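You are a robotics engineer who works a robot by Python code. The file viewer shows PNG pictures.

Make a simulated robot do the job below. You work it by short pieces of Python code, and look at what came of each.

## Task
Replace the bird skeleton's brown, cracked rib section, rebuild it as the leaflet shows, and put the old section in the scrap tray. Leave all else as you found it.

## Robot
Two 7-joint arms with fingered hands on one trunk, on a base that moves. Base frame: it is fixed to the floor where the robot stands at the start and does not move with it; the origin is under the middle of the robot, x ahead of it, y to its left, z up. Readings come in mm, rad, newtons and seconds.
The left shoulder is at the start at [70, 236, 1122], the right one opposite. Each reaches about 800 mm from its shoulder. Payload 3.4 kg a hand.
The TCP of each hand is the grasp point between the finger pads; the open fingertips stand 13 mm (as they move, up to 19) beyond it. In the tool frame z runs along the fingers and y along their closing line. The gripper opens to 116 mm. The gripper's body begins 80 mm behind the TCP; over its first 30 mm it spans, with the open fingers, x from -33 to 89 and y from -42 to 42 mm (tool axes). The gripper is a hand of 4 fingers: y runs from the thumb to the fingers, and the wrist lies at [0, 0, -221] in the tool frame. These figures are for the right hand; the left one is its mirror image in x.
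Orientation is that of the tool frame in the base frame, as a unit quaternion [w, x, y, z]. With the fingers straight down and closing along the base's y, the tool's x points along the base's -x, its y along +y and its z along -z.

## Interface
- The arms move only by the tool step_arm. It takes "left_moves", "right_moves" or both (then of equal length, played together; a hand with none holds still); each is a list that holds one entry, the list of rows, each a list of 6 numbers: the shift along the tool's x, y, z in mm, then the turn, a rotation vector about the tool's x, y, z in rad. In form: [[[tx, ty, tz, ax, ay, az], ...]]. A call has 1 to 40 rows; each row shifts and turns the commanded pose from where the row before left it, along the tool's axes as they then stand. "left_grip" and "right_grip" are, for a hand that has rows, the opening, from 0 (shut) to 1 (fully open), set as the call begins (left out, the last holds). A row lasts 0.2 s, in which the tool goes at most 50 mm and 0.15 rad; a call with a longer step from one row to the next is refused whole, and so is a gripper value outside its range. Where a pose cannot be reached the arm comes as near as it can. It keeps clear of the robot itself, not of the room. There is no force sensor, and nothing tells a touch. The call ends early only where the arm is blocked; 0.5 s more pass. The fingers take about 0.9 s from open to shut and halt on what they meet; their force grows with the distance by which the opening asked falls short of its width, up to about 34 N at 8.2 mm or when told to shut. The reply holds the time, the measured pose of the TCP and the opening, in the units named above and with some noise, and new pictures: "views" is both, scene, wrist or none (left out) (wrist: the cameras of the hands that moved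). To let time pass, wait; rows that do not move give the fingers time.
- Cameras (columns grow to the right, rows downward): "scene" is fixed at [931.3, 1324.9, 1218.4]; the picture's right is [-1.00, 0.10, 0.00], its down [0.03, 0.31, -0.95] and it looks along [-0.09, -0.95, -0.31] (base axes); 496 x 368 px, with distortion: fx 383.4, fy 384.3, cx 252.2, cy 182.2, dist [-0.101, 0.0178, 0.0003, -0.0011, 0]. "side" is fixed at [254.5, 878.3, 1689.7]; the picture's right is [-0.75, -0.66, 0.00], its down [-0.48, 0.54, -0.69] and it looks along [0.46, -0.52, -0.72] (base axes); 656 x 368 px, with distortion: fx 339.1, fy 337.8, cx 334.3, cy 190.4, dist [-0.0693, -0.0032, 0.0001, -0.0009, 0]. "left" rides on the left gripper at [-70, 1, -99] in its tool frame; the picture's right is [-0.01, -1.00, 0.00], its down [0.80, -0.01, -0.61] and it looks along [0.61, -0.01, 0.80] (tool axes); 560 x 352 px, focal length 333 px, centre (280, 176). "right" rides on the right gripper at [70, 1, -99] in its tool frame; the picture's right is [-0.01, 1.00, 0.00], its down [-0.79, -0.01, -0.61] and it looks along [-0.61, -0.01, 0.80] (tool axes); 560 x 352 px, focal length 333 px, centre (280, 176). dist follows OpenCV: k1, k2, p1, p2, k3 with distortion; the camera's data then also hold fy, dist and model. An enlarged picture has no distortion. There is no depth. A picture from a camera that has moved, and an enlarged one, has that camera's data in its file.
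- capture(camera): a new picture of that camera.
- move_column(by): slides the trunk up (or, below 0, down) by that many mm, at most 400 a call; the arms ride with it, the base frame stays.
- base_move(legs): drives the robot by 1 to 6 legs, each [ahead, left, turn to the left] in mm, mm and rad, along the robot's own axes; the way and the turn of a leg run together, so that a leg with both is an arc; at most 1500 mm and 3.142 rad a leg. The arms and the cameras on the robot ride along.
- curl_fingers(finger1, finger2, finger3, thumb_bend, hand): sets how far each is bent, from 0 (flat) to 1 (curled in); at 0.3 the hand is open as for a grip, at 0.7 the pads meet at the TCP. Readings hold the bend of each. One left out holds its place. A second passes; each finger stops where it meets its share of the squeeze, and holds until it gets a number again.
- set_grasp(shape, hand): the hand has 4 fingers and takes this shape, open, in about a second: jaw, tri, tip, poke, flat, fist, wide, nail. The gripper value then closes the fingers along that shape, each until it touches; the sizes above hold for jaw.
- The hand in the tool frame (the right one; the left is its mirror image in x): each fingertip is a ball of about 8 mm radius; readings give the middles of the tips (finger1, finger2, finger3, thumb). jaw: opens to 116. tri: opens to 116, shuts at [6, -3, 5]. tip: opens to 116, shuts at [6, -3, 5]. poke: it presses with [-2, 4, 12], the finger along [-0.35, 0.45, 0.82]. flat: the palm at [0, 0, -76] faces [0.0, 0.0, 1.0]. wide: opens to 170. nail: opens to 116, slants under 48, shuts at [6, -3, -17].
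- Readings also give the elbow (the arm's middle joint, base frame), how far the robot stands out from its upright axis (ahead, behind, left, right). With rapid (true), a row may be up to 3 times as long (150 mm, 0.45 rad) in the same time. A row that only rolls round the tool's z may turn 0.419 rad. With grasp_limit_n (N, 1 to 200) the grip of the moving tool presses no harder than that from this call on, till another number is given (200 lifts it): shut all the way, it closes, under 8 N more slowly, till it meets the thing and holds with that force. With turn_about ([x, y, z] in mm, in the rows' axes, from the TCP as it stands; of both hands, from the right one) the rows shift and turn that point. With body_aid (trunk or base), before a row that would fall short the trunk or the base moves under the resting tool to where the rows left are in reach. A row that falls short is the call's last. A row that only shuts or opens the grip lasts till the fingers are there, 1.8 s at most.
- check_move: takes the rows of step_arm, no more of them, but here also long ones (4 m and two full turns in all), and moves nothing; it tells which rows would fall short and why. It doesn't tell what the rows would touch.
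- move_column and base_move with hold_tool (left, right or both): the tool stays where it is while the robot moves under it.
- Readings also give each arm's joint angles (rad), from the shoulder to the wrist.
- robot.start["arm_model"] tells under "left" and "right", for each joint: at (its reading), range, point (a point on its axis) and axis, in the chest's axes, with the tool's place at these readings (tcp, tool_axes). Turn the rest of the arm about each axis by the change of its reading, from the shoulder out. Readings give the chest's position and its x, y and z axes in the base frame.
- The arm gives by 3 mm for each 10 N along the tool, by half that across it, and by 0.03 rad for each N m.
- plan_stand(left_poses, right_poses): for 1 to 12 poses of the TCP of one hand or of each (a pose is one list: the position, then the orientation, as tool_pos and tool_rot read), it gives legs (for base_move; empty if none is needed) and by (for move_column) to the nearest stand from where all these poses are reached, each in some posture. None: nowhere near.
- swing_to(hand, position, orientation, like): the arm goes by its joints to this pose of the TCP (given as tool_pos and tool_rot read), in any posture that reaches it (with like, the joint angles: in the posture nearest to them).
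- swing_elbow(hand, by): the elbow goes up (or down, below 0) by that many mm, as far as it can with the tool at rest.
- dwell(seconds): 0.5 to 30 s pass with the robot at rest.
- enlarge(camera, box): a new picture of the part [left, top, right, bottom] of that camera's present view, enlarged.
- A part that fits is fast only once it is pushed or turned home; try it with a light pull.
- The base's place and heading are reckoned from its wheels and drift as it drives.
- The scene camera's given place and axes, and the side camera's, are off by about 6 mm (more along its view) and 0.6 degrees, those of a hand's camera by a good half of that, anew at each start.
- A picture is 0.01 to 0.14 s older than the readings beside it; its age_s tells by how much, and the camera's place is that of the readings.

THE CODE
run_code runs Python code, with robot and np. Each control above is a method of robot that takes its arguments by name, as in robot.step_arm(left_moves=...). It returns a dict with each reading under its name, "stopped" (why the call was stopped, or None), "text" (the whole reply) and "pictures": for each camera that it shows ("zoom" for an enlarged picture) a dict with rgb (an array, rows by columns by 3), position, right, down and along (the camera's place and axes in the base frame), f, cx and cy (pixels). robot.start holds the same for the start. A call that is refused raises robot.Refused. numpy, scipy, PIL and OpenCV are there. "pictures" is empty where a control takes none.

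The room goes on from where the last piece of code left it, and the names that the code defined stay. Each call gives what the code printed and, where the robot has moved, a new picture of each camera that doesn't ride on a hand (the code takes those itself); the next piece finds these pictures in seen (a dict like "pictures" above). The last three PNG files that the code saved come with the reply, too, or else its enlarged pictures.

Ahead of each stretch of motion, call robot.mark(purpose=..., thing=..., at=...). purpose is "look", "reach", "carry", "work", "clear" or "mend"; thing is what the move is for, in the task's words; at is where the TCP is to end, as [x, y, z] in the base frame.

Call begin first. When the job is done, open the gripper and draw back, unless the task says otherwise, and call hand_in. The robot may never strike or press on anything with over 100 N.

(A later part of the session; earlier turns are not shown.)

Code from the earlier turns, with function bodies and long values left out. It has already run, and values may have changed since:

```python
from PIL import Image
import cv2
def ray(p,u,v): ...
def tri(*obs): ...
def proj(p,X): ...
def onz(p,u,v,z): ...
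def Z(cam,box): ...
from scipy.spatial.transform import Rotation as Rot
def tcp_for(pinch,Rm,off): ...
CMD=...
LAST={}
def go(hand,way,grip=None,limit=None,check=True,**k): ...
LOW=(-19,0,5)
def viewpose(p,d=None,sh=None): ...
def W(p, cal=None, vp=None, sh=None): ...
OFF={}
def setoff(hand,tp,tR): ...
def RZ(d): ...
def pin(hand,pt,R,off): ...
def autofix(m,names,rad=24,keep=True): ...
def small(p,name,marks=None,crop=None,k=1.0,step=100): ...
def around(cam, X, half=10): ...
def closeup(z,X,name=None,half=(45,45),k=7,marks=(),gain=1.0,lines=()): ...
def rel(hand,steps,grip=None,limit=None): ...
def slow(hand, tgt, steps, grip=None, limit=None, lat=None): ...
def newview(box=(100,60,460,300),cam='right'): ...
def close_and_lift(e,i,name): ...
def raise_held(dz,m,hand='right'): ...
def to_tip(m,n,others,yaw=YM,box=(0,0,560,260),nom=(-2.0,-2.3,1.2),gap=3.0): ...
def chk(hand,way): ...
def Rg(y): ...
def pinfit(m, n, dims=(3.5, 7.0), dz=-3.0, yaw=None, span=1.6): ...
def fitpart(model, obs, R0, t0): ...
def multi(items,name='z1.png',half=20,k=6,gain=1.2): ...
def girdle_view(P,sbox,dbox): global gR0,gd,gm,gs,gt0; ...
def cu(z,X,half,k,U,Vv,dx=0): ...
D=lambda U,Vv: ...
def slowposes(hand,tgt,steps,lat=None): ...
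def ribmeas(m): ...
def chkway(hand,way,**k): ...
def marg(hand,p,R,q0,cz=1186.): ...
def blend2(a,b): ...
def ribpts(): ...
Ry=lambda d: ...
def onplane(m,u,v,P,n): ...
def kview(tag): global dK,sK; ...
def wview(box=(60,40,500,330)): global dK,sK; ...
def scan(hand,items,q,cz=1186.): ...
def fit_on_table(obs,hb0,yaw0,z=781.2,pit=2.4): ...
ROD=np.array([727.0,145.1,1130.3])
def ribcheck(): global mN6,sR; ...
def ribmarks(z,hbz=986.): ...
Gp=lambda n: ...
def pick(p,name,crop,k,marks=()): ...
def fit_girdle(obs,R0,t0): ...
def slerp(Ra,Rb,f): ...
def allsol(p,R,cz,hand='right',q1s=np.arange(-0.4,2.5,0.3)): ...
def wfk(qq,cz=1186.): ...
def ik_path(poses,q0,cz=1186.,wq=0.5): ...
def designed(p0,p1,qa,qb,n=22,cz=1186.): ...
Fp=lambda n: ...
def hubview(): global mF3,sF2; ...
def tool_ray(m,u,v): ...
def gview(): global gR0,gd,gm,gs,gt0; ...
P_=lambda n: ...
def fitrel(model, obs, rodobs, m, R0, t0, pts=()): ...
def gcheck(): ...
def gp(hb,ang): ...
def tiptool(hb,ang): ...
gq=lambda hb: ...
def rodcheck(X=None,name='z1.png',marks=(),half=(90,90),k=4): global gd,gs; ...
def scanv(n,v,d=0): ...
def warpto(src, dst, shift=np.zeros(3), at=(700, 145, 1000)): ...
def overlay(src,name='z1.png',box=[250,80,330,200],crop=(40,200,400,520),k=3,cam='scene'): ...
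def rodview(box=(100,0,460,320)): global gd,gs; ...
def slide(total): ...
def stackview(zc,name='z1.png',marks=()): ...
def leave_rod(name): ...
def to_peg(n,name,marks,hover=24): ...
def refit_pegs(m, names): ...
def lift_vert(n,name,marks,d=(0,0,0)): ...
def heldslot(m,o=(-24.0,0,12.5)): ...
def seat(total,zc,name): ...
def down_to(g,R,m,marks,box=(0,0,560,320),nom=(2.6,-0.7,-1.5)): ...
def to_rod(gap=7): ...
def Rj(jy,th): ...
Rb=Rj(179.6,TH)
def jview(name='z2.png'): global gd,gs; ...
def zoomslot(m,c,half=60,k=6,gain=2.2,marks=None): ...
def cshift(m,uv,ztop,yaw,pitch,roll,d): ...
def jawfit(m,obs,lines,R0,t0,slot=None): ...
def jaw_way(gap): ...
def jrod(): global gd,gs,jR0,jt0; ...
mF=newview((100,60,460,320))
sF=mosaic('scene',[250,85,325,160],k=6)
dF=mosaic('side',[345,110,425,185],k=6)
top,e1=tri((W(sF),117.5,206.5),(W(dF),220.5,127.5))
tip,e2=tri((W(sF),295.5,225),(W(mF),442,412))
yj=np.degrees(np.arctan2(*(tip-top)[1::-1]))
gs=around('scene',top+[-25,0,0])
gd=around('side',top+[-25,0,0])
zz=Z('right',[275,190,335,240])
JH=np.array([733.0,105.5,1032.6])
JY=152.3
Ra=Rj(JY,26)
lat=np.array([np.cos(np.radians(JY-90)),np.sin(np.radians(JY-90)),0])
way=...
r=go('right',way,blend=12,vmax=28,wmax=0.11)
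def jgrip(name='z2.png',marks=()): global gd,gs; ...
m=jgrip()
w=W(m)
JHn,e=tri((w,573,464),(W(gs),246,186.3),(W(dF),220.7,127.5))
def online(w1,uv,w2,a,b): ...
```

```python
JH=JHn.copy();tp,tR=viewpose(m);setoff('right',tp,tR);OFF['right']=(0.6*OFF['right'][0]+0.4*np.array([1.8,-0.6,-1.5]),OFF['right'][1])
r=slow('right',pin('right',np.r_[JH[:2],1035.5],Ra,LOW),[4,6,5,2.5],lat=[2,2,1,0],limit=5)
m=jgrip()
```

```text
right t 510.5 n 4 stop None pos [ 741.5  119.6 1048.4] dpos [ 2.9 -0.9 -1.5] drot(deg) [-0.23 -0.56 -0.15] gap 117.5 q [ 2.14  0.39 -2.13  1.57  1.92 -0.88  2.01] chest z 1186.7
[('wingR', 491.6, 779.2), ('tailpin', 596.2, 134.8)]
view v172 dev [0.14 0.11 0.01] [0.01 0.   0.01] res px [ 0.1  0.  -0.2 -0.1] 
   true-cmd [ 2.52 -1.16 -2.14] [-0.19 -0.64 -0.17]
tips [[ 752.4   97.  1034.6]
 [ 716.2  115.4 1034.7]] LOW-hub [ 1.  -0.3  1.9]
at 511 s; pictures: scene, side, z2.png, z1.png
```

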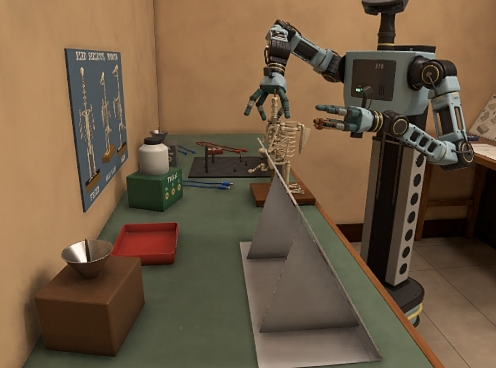

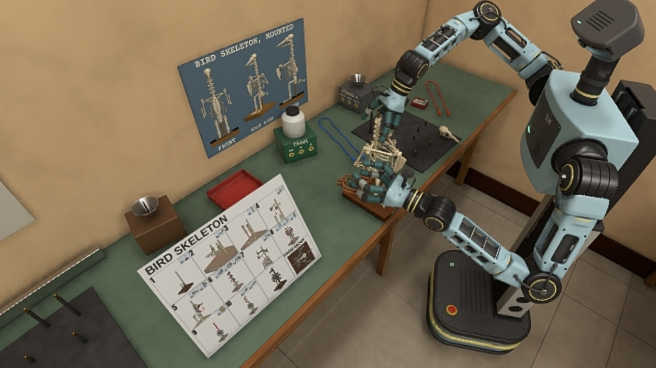

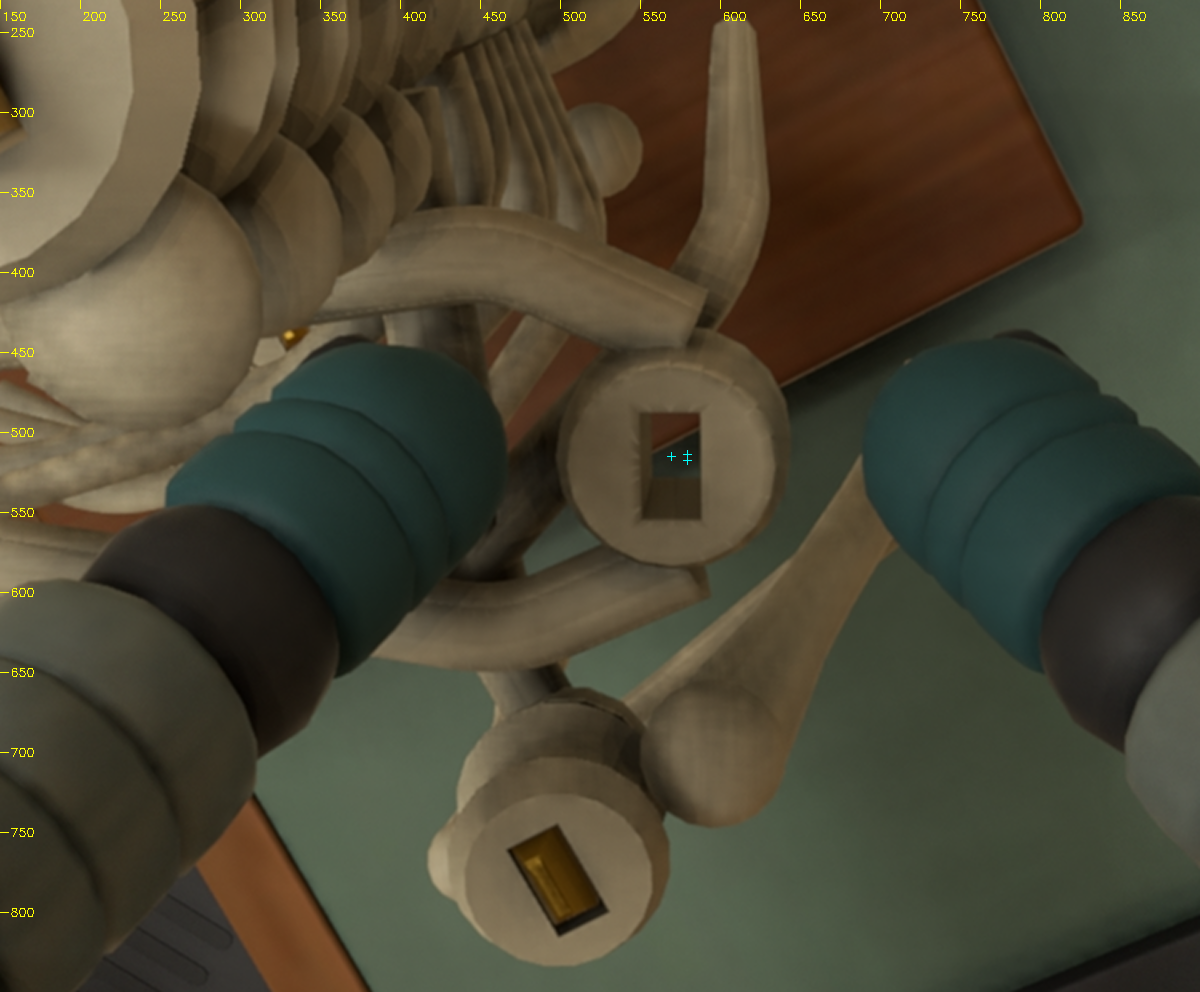

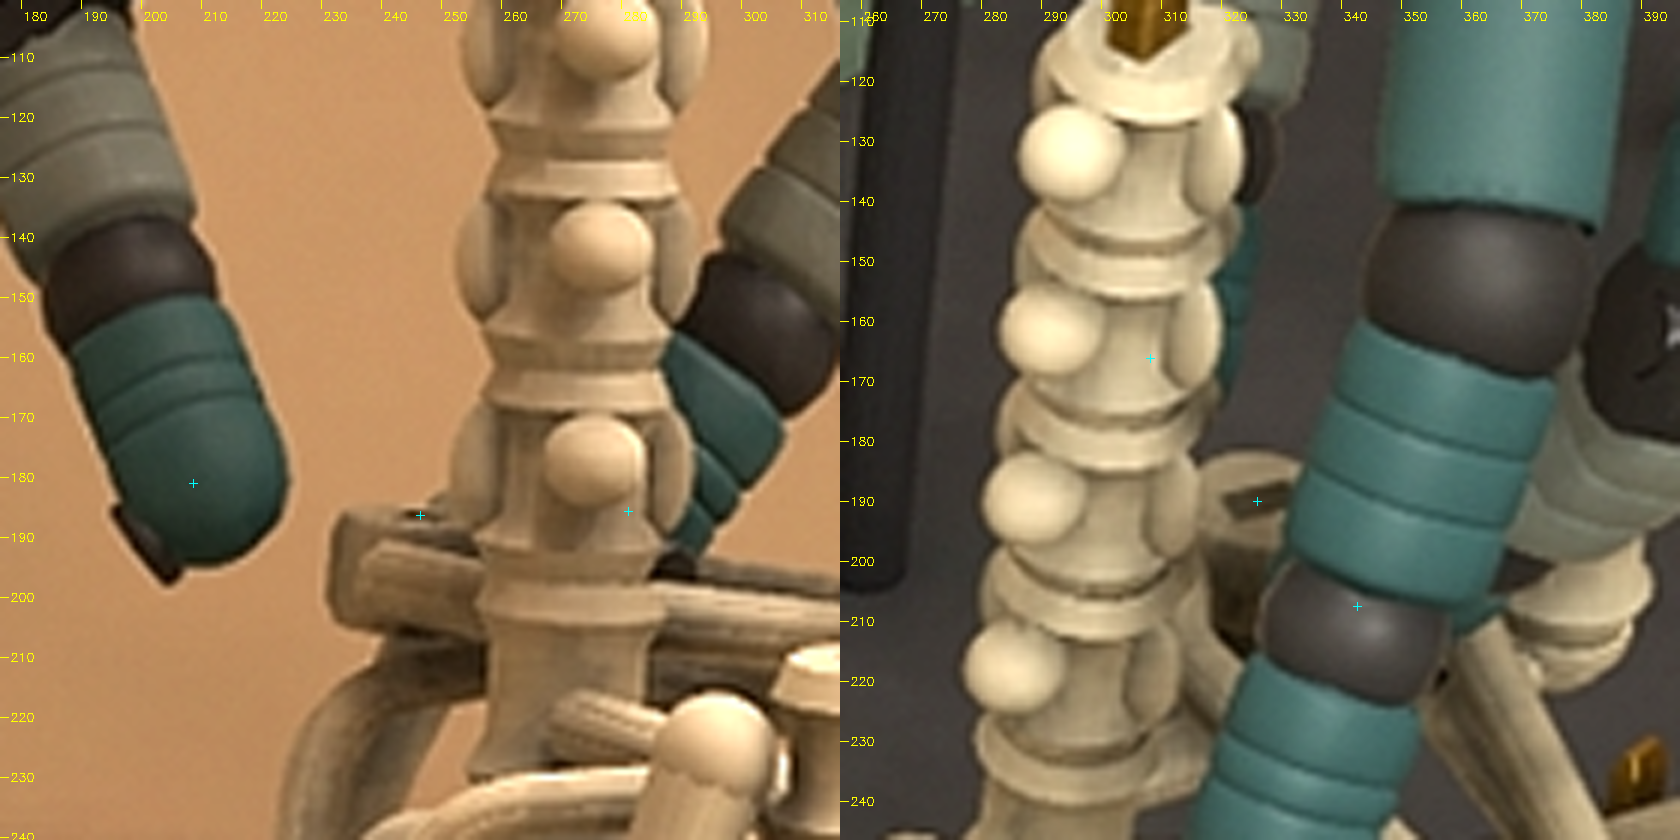

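```python
r=rel('right',[[-0.7,0.2,-1.5],[-0.3,0.1,-1.8],[0,0,-1.0],[0,0,-0.6]]);print(r['right_fingertips'])
m=jgrip()
```

```text
right t 511.7 n 4 stop None pos [ 739.5  120.3 1044.1] dpos [ 1.9 -0.5 -0.9] drot(deg) [-0.23 -0.56 -0.15] gap 117.5 q [ 2.14  0.39 -2.13  1.58  1.91 -0.87  2.02] chest z 1186.7
[[19.1, 66.5, 3.4], [-19.0, 20.3, 5.4], [-19.2, -20.3, 5.2], [18.4, -65.7, 5.2]]
[('wingR', 512.5, 794.5), ('tailpin', 606.1, 132.1)]
view v173 dev [-0.23 -0.01 -0.18] [-0.06 -0.06 -0.05] res px [-0.9 -0.2  1.6  0.5] 
   true-cmd [ 1.36 -0.48 -1.33] [-0.23 -0.68 -0.17]
tips [[ 750.2   97.9 1030.5]
 [ 714.1  116.4 1030.6]] LOW-hub [-1.2  0.6 -2.2]
at 512 s; pictures: scene, side, z2.png, z1.png
```

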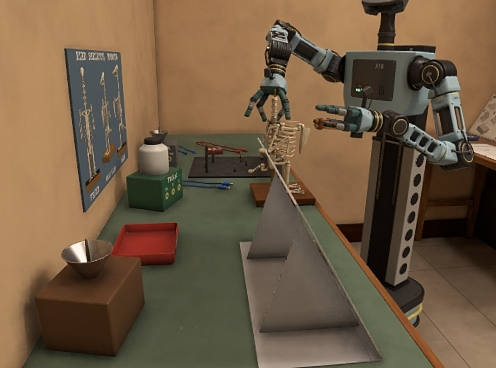

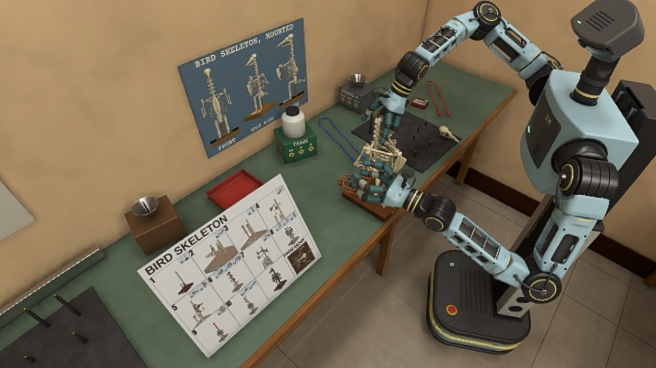

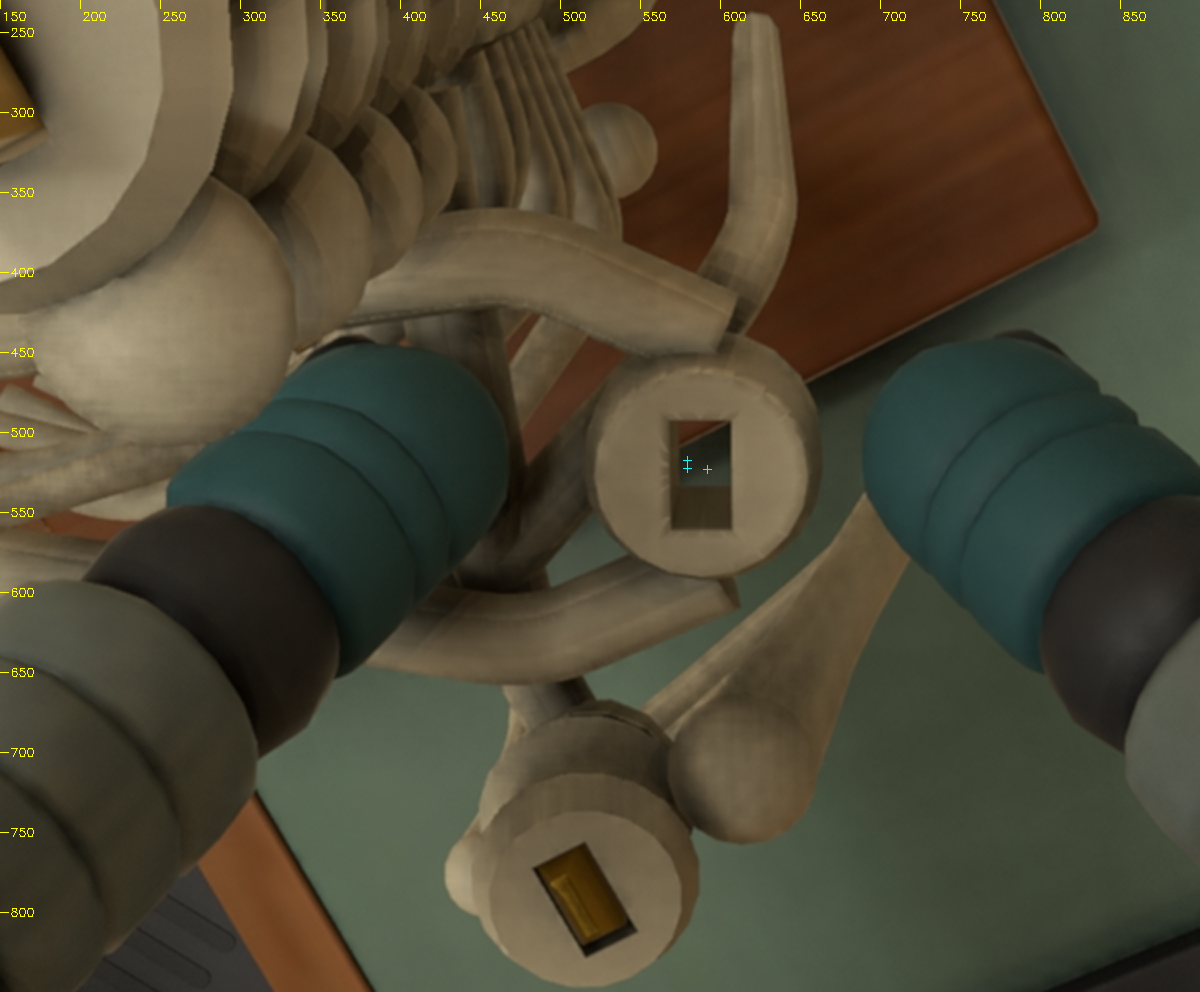

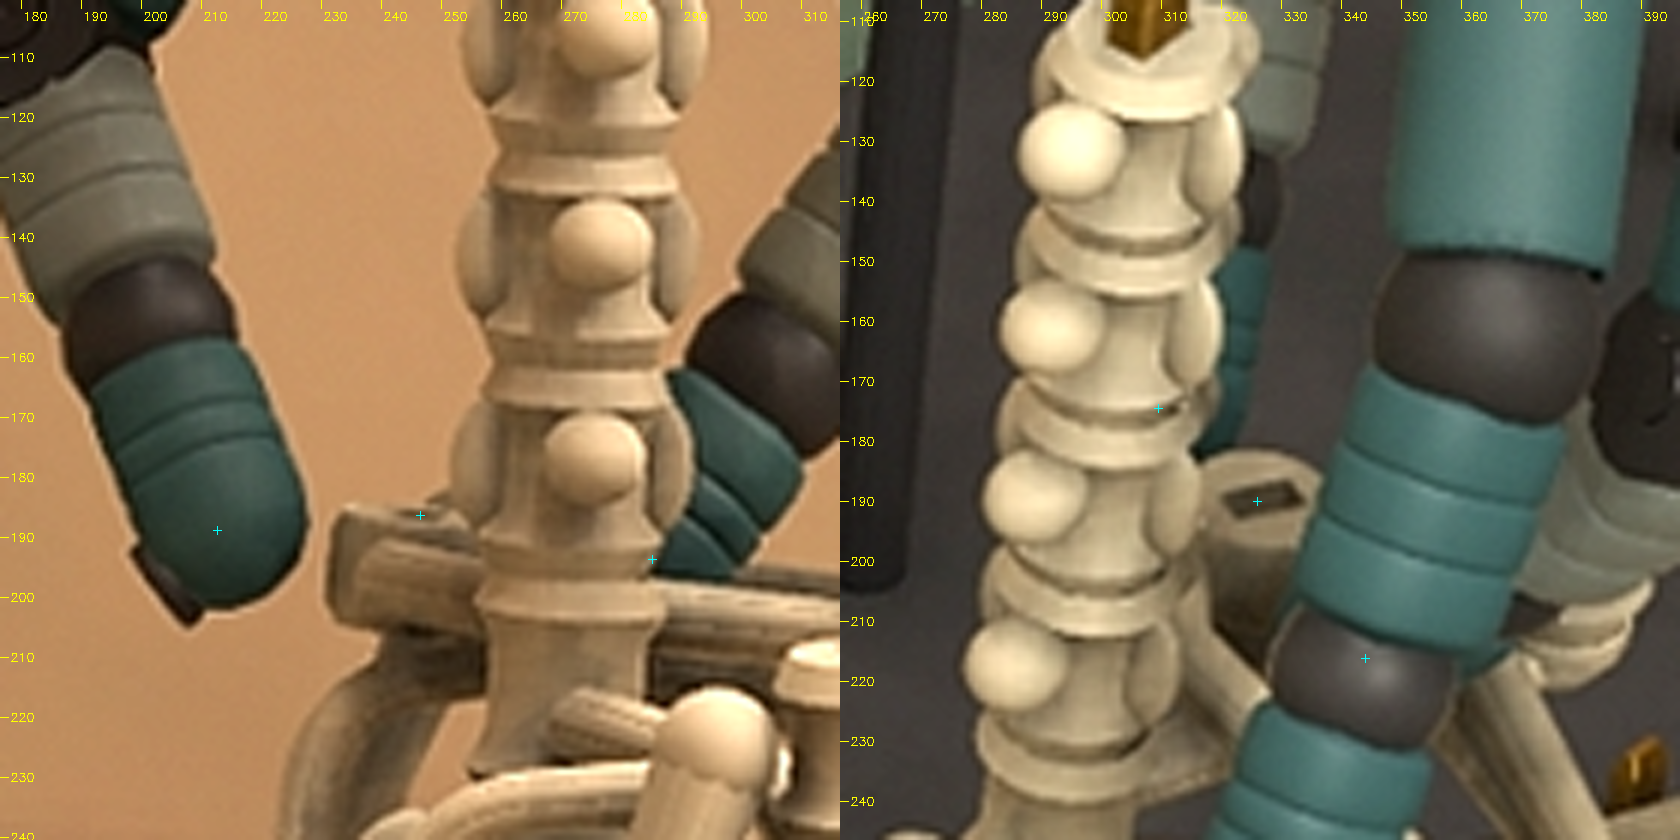

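```python
m0=m
r=rel('right',[[0,0,-0.8],[0,0,-0.6]]);print(r['right_fingertips'])
m1=jgrip('z3.png');import shutil;shutil.copy('z1.png','z4.png')
Image.fromarray(cv2.resize(blend2(m0,m1)[330:870,230:850],None,fx=1.6,fy=1.6)).save('z3.png')
```

```text
right t 512.3 n 2 stop None pos [ 739.9  121.7 1042.3] dpos [ 2.3  0.9 -1.3] drot(deg) [-0.23 -0.56 -0.15] gap 117.5 q [ 2.13  0.38 -2.13  1.58  1.91 -0.86  2.03] chest z 1186.8
[[19.1, 66.5, 3.4], [-19.0, 20.3, 5.4], [-19.2, -20.3, 5.2], [18.4, -65.7, 5.2]]
[('wingR', 523.3, 802.2), ('tailpin', 609.7, 131.2)]
view v174 dev [-0.65 -0.34 -0.32] [-0.12 -0.08 -0.07] res px [-1.4 -0.4  3.3  1.1] 
   true-cmd [ 0.49  0.22 -1.35] [-0.31 -0.66 -0.24]
tips [[ 749.3   98.6 1029.1]
 [ 713.2  117.1 1029.2]] LOW-hub [-2.   1.3 -3.6]
at 512 s; pictures: scene, side, z1.png, z4.png, z3.png
```

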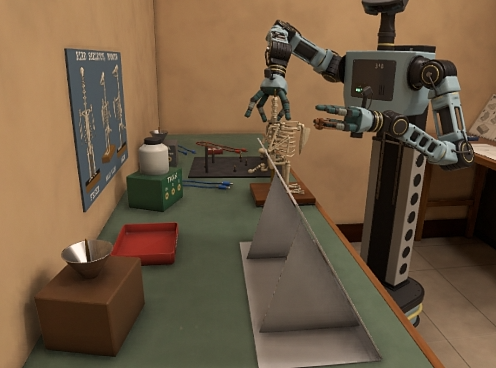

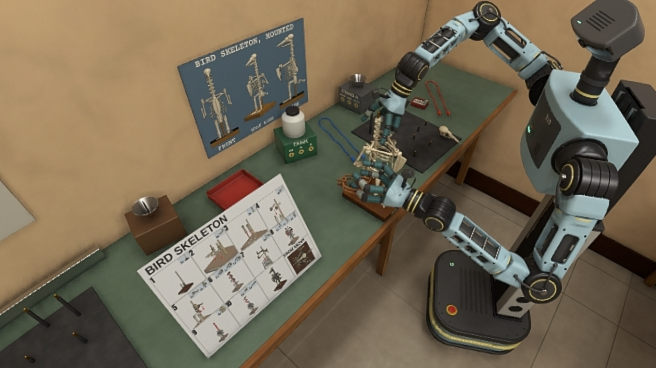

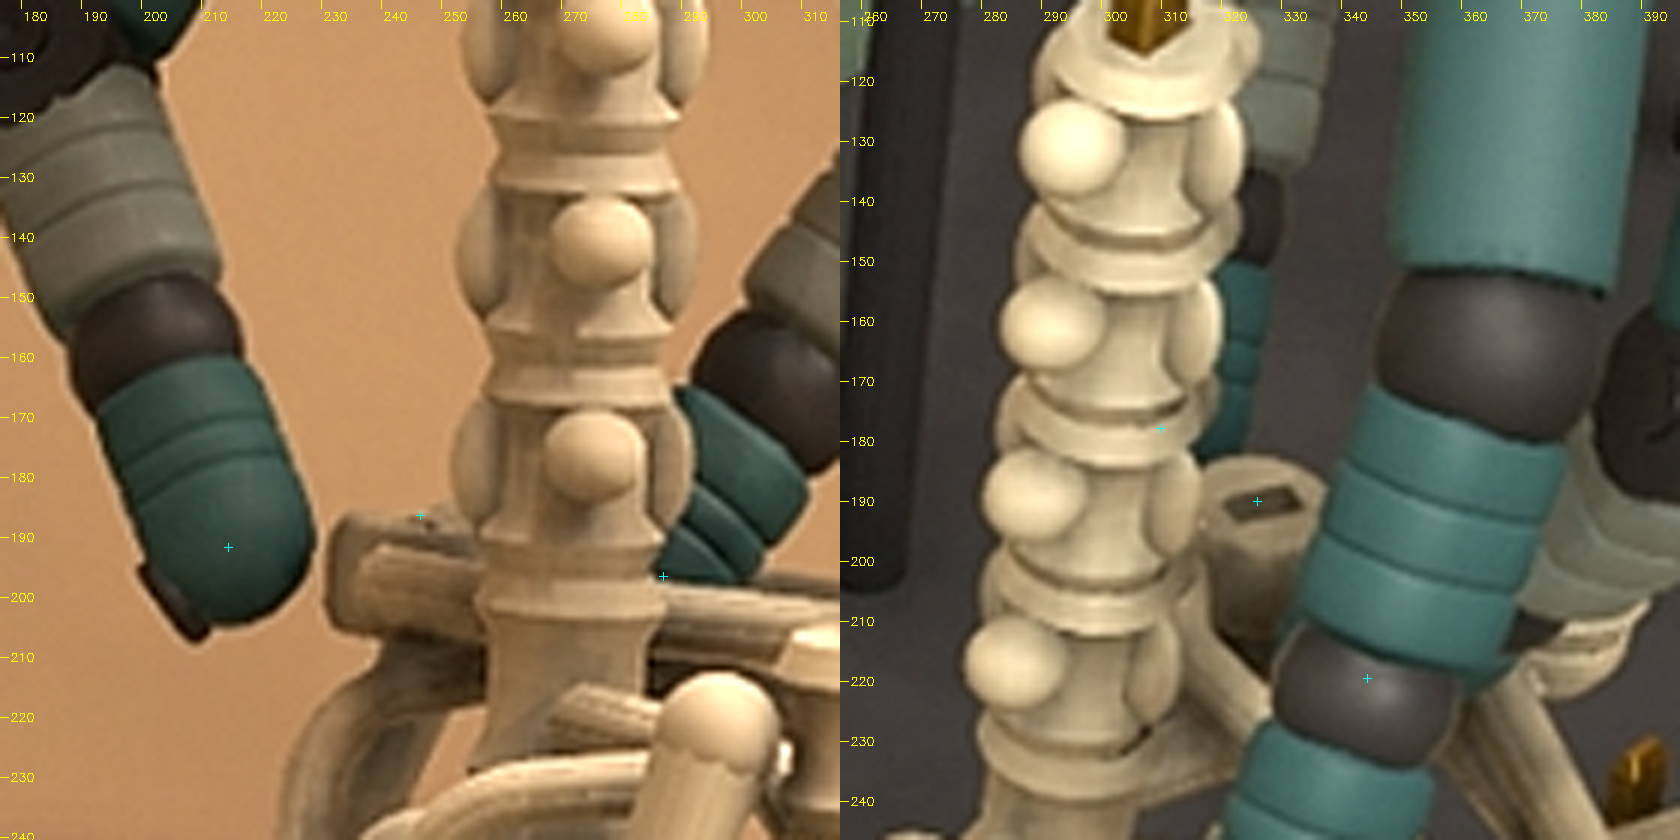

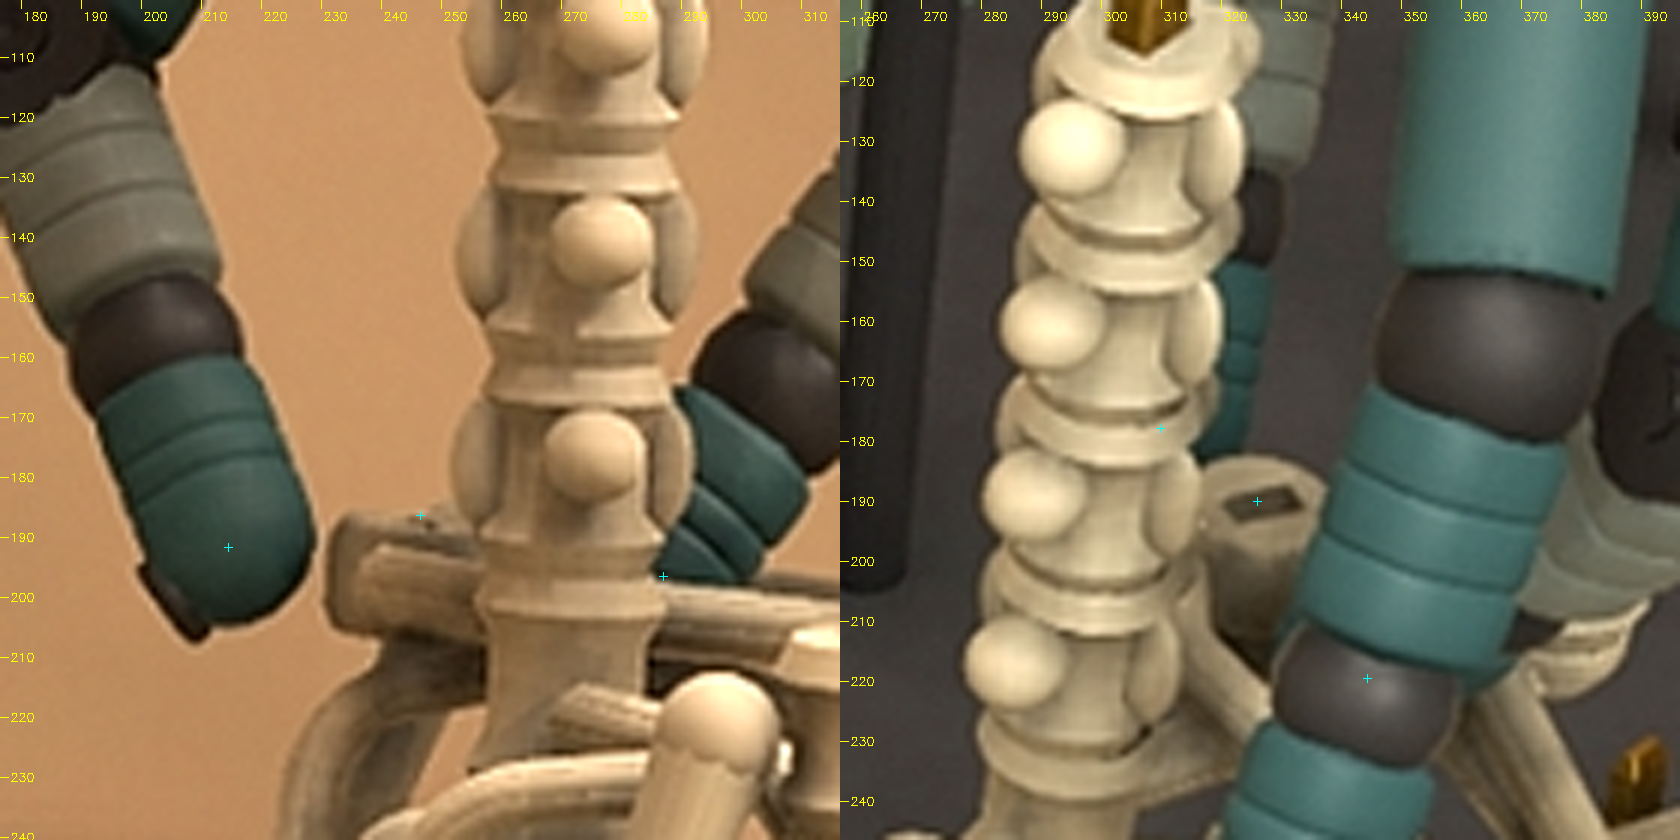

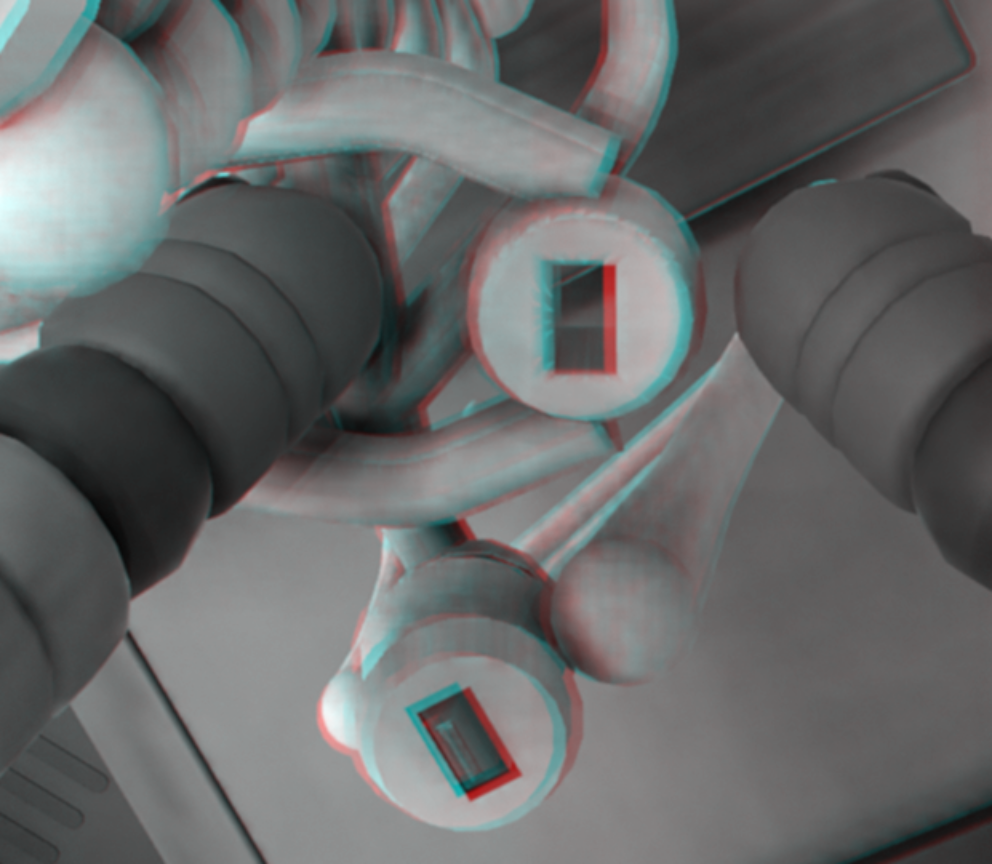

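```python
r=rel('right',[[1.1,-0.6,0]],limit=6)
r=robot.curl_fingers(finger2=0.685,finger3=0.635,hand='right');print(r['right_fingertips'],r['right_bend']);LAST['right']=r
m=jgrip()
```

```text
right t 512.9 n 1 stop None pos [ 740.9  120.5 1042.3] dpos [ 2.2  0.3 -1.3] drot(deg) [-0.23 -0.56 -0.15] gap 117.5 q [ 2.13  0.39 -2.13  1.57  1.91 -0.87  2.02] chest z 1186.7
[[19.1, 66.5, 3.4], [-18.4, 12.0, 5.0], [-19.0, -19.1, 4.5], [18.4, -65.7, 5.2]] [0.3, 0.67, 0.62, 0.27]
[('wingR', 517.2, 786.8), ('tailpin', 602.7, 131.0)]
view v175 dev [-1.54 -0.19  1.63] [-0.04 -0.17 -0.08] res px [-2.   0.7  6.  -0.6] 
   true-cmd [-0.28 -0.16  0.7 ] [-0.24 -0.73 -0.2 ]
tips [[ 742.5  101.8 1031.8]
 [ 714.6  115.5 1031.9]] LOW-hub [-1.7  0.4 -1.6]
at 515 s; pictures: scene, side, z2.png, z1.png
```

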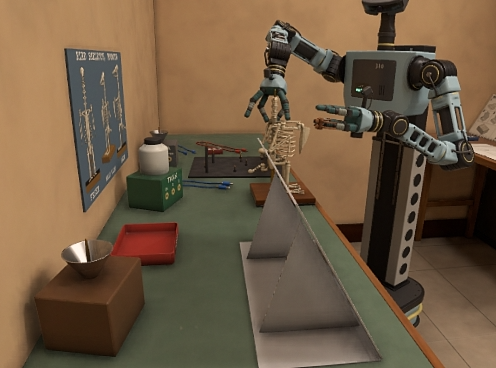

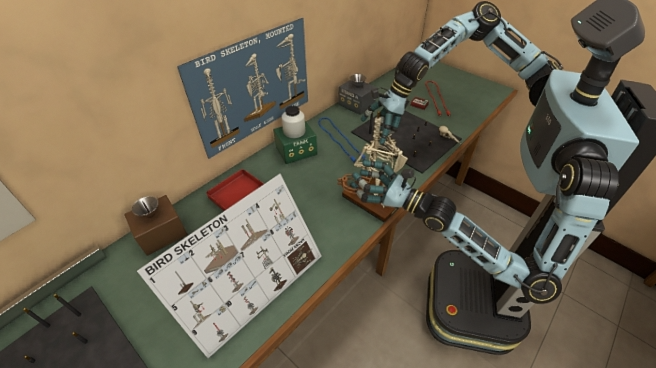

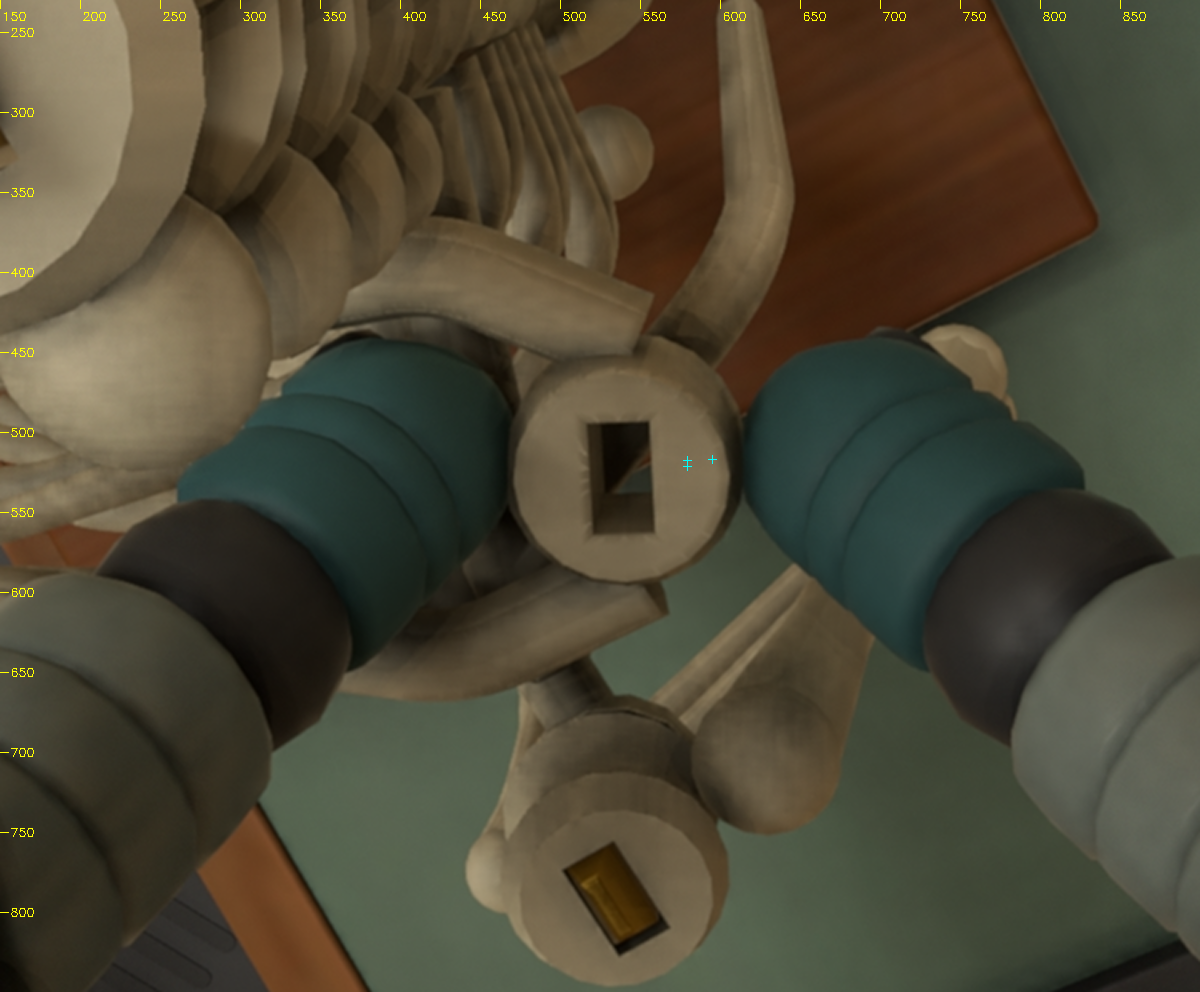

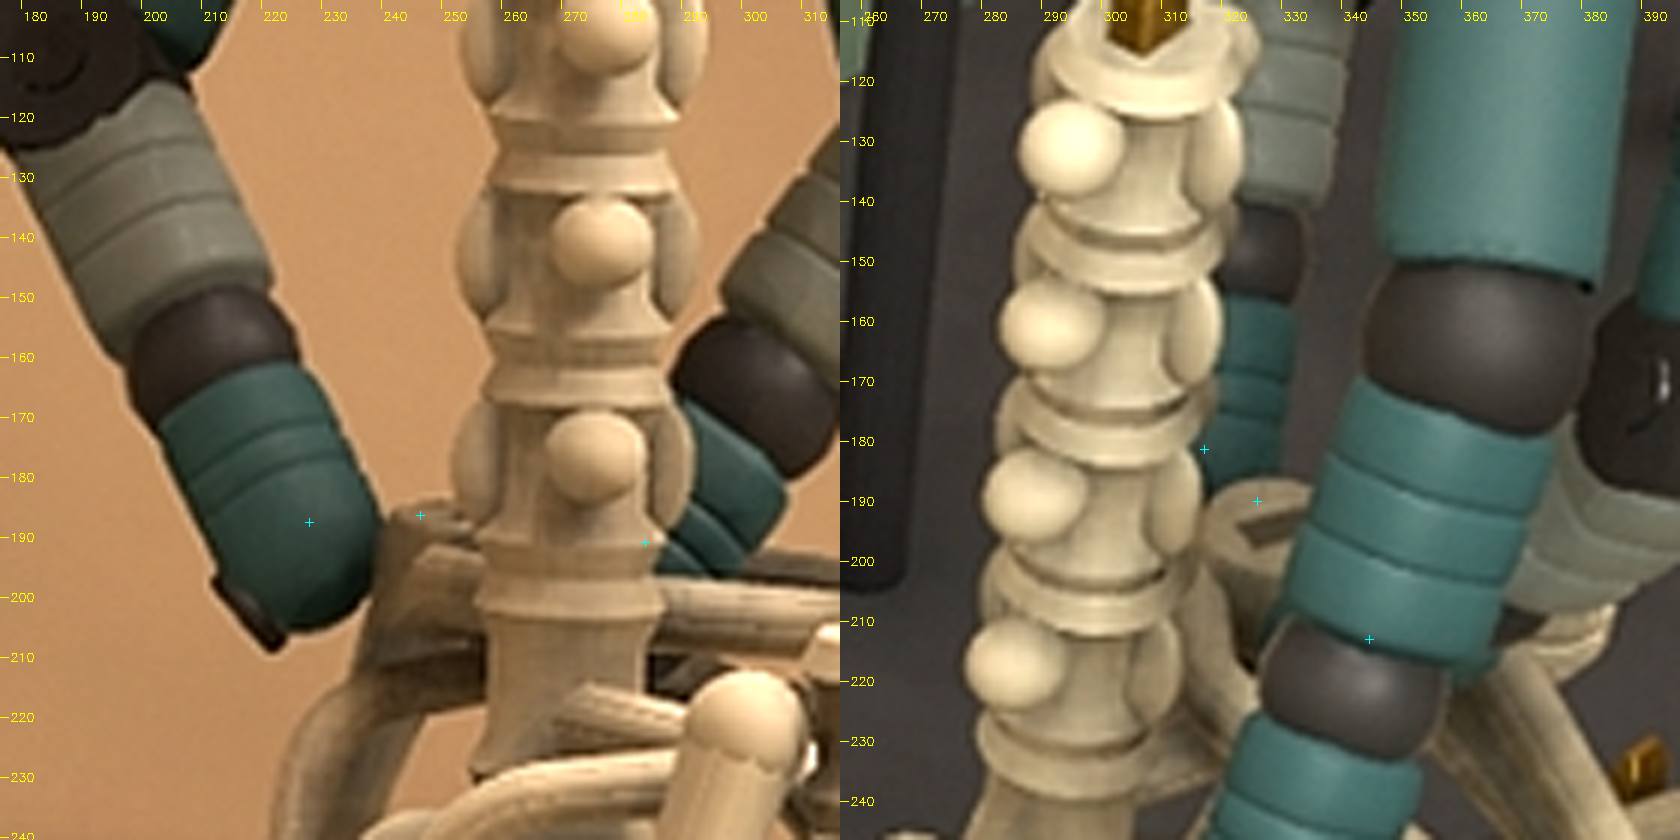

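```python
r=rel('right',[[0,0,0.3]],limit=9)
r=robot.curl_fingers(finger2=0.678,finger3=0.648,hand='right');print(r['right_fingertips'],r['right_bend']);LAST['right']=r
m=jgrip()
```

```text
right t 515.3 n 1 stop None pos [ 739.5  119.7 1042.6] dpos [ 0.8 -0.5 -1.3] drot(deg) [-0.23 -0.56 -0.15] gap 117.5 q [ 2.13  0.39 -2.13  1.57  1.91 -0.87  2.02] chest z 1186.4
[[19.1, 66.5, 3.4], [-18.3, 11.6, 3.7], [-19.5, -16.9, 5.5], [18.4, -65.7, 5.2]] [0.3, 0.68, 0.64, 0.27]
[('tailpin', 600.5, 128.0)]
view v176 dev [ 0.94 -0.54  0.02] [-0.02 -0.03 -0.01] res px [0.7 0.1] 
   true-cmd [ 1.34 -1.17 -1.39] [-0.26 -0.56 -0.2 ]
tips [[ 743.5  100.6 1031.2]
 [ 718.1  113.4 1029.1]] LOW-hub [-0.1 -0.6 -3.4]
at 517 s; pictures: scene, side, z2.png, z1.png
```

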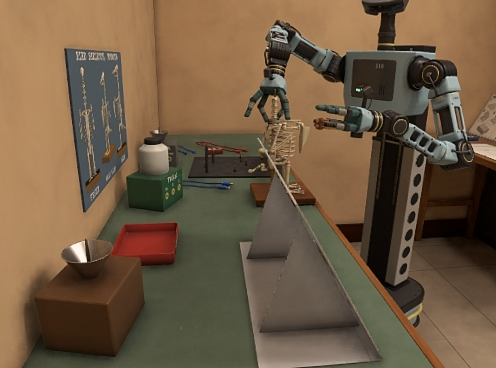

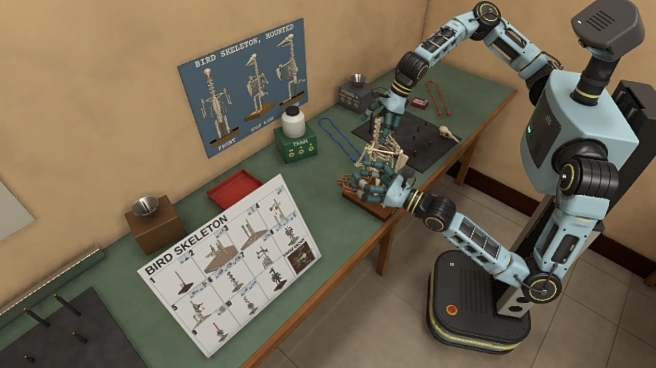

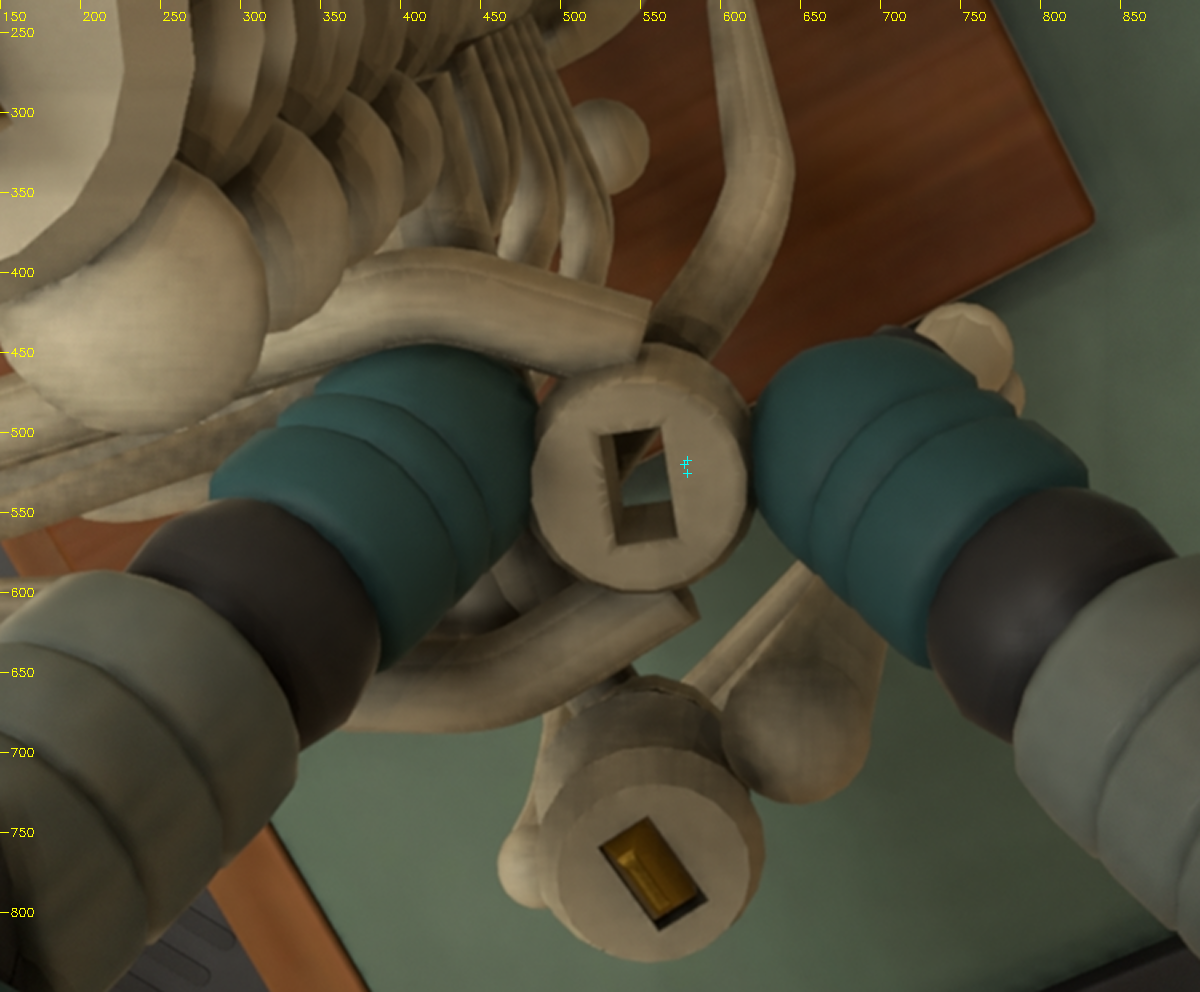

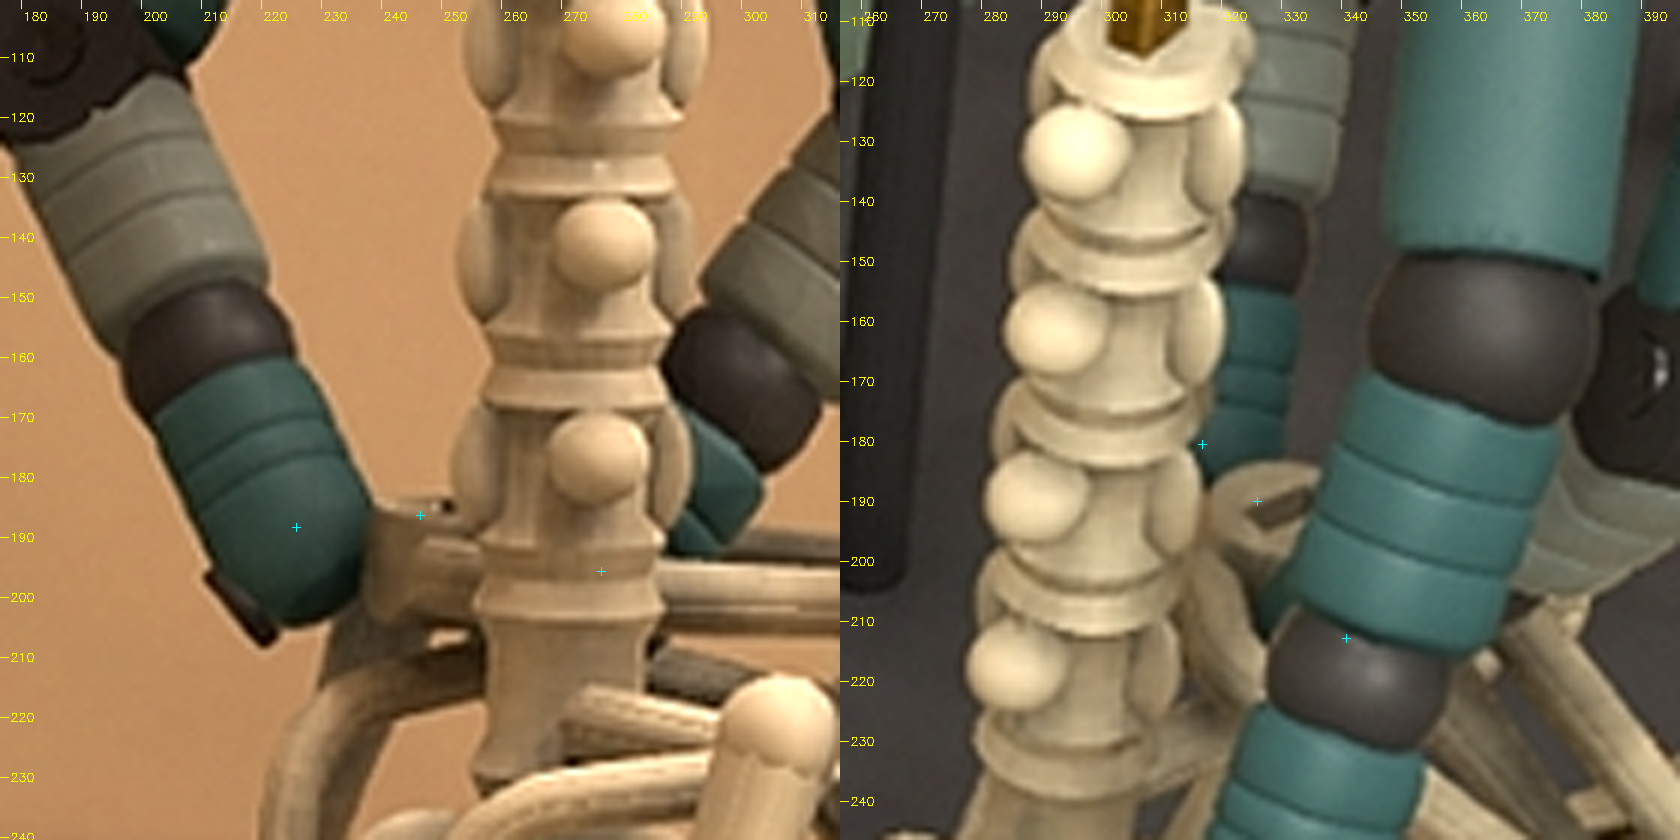

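```python
robot.mark(purpose='carry',thing='jaw',at=tcp_for(ROD+[0,0,15],Rb,LOW).round().tolist())
r=rel('right',[[0,0,1.5],[0,0,2.5],[0,0,2.5],[0,0,1.5]],limit=6);print(r['right_fingertips'],r['right_bend'])
JH=JH+[-3,1,8]
mA=jgrip();sA=gs
X=JH+[-40,15,0];s2=around('scene',X);d2=around('side',X)
Image.fromarray(np.hstack([closeup(z,X,None,half=(120,70),k=4,gain=1.3) for z in(s2,d2)])).save('z3.png')
```

```text
right t 518.3 n 4 stop None pos [ 740.6  119.4 1048.9] dpos [ 1.9 -0.8 -3. ] drot(deg) [-0.23 -0.56 -0.15] gap 117.5 q [ 2.14  0.39 -2.12  1.57  1.92 -0.88  2.02] chest z 1187.0
[[19.1, 66.5, 3.4], [-19.7, 12.8, 5.5], [-19.5, -16.9, 5.5], [18.4, -65.7, 5.2]] [0.3, 0.67, 0.64, 0.27]
[('wingR', 505.7, 769.7), ('tailpin', 601.4, 131.2)]
view v177 dev [-0.37  0.21  0.28] [-0.02 -0.05 -0.03] res px [-0.7  0.1  1.1 -0.2] 
   true-cmd [ 0.86 -0.78 -3.15] [-0.23 -0.65 -0.2 ]
tips [[ 743.9  100.  1035.2]
 [ 717.6  113.8 1035.3]] LOW-hub [ 2.4 -1.3 -5.1]
at 518 s; pictures: scene, side, z2.png, z1.png, z3.png
```

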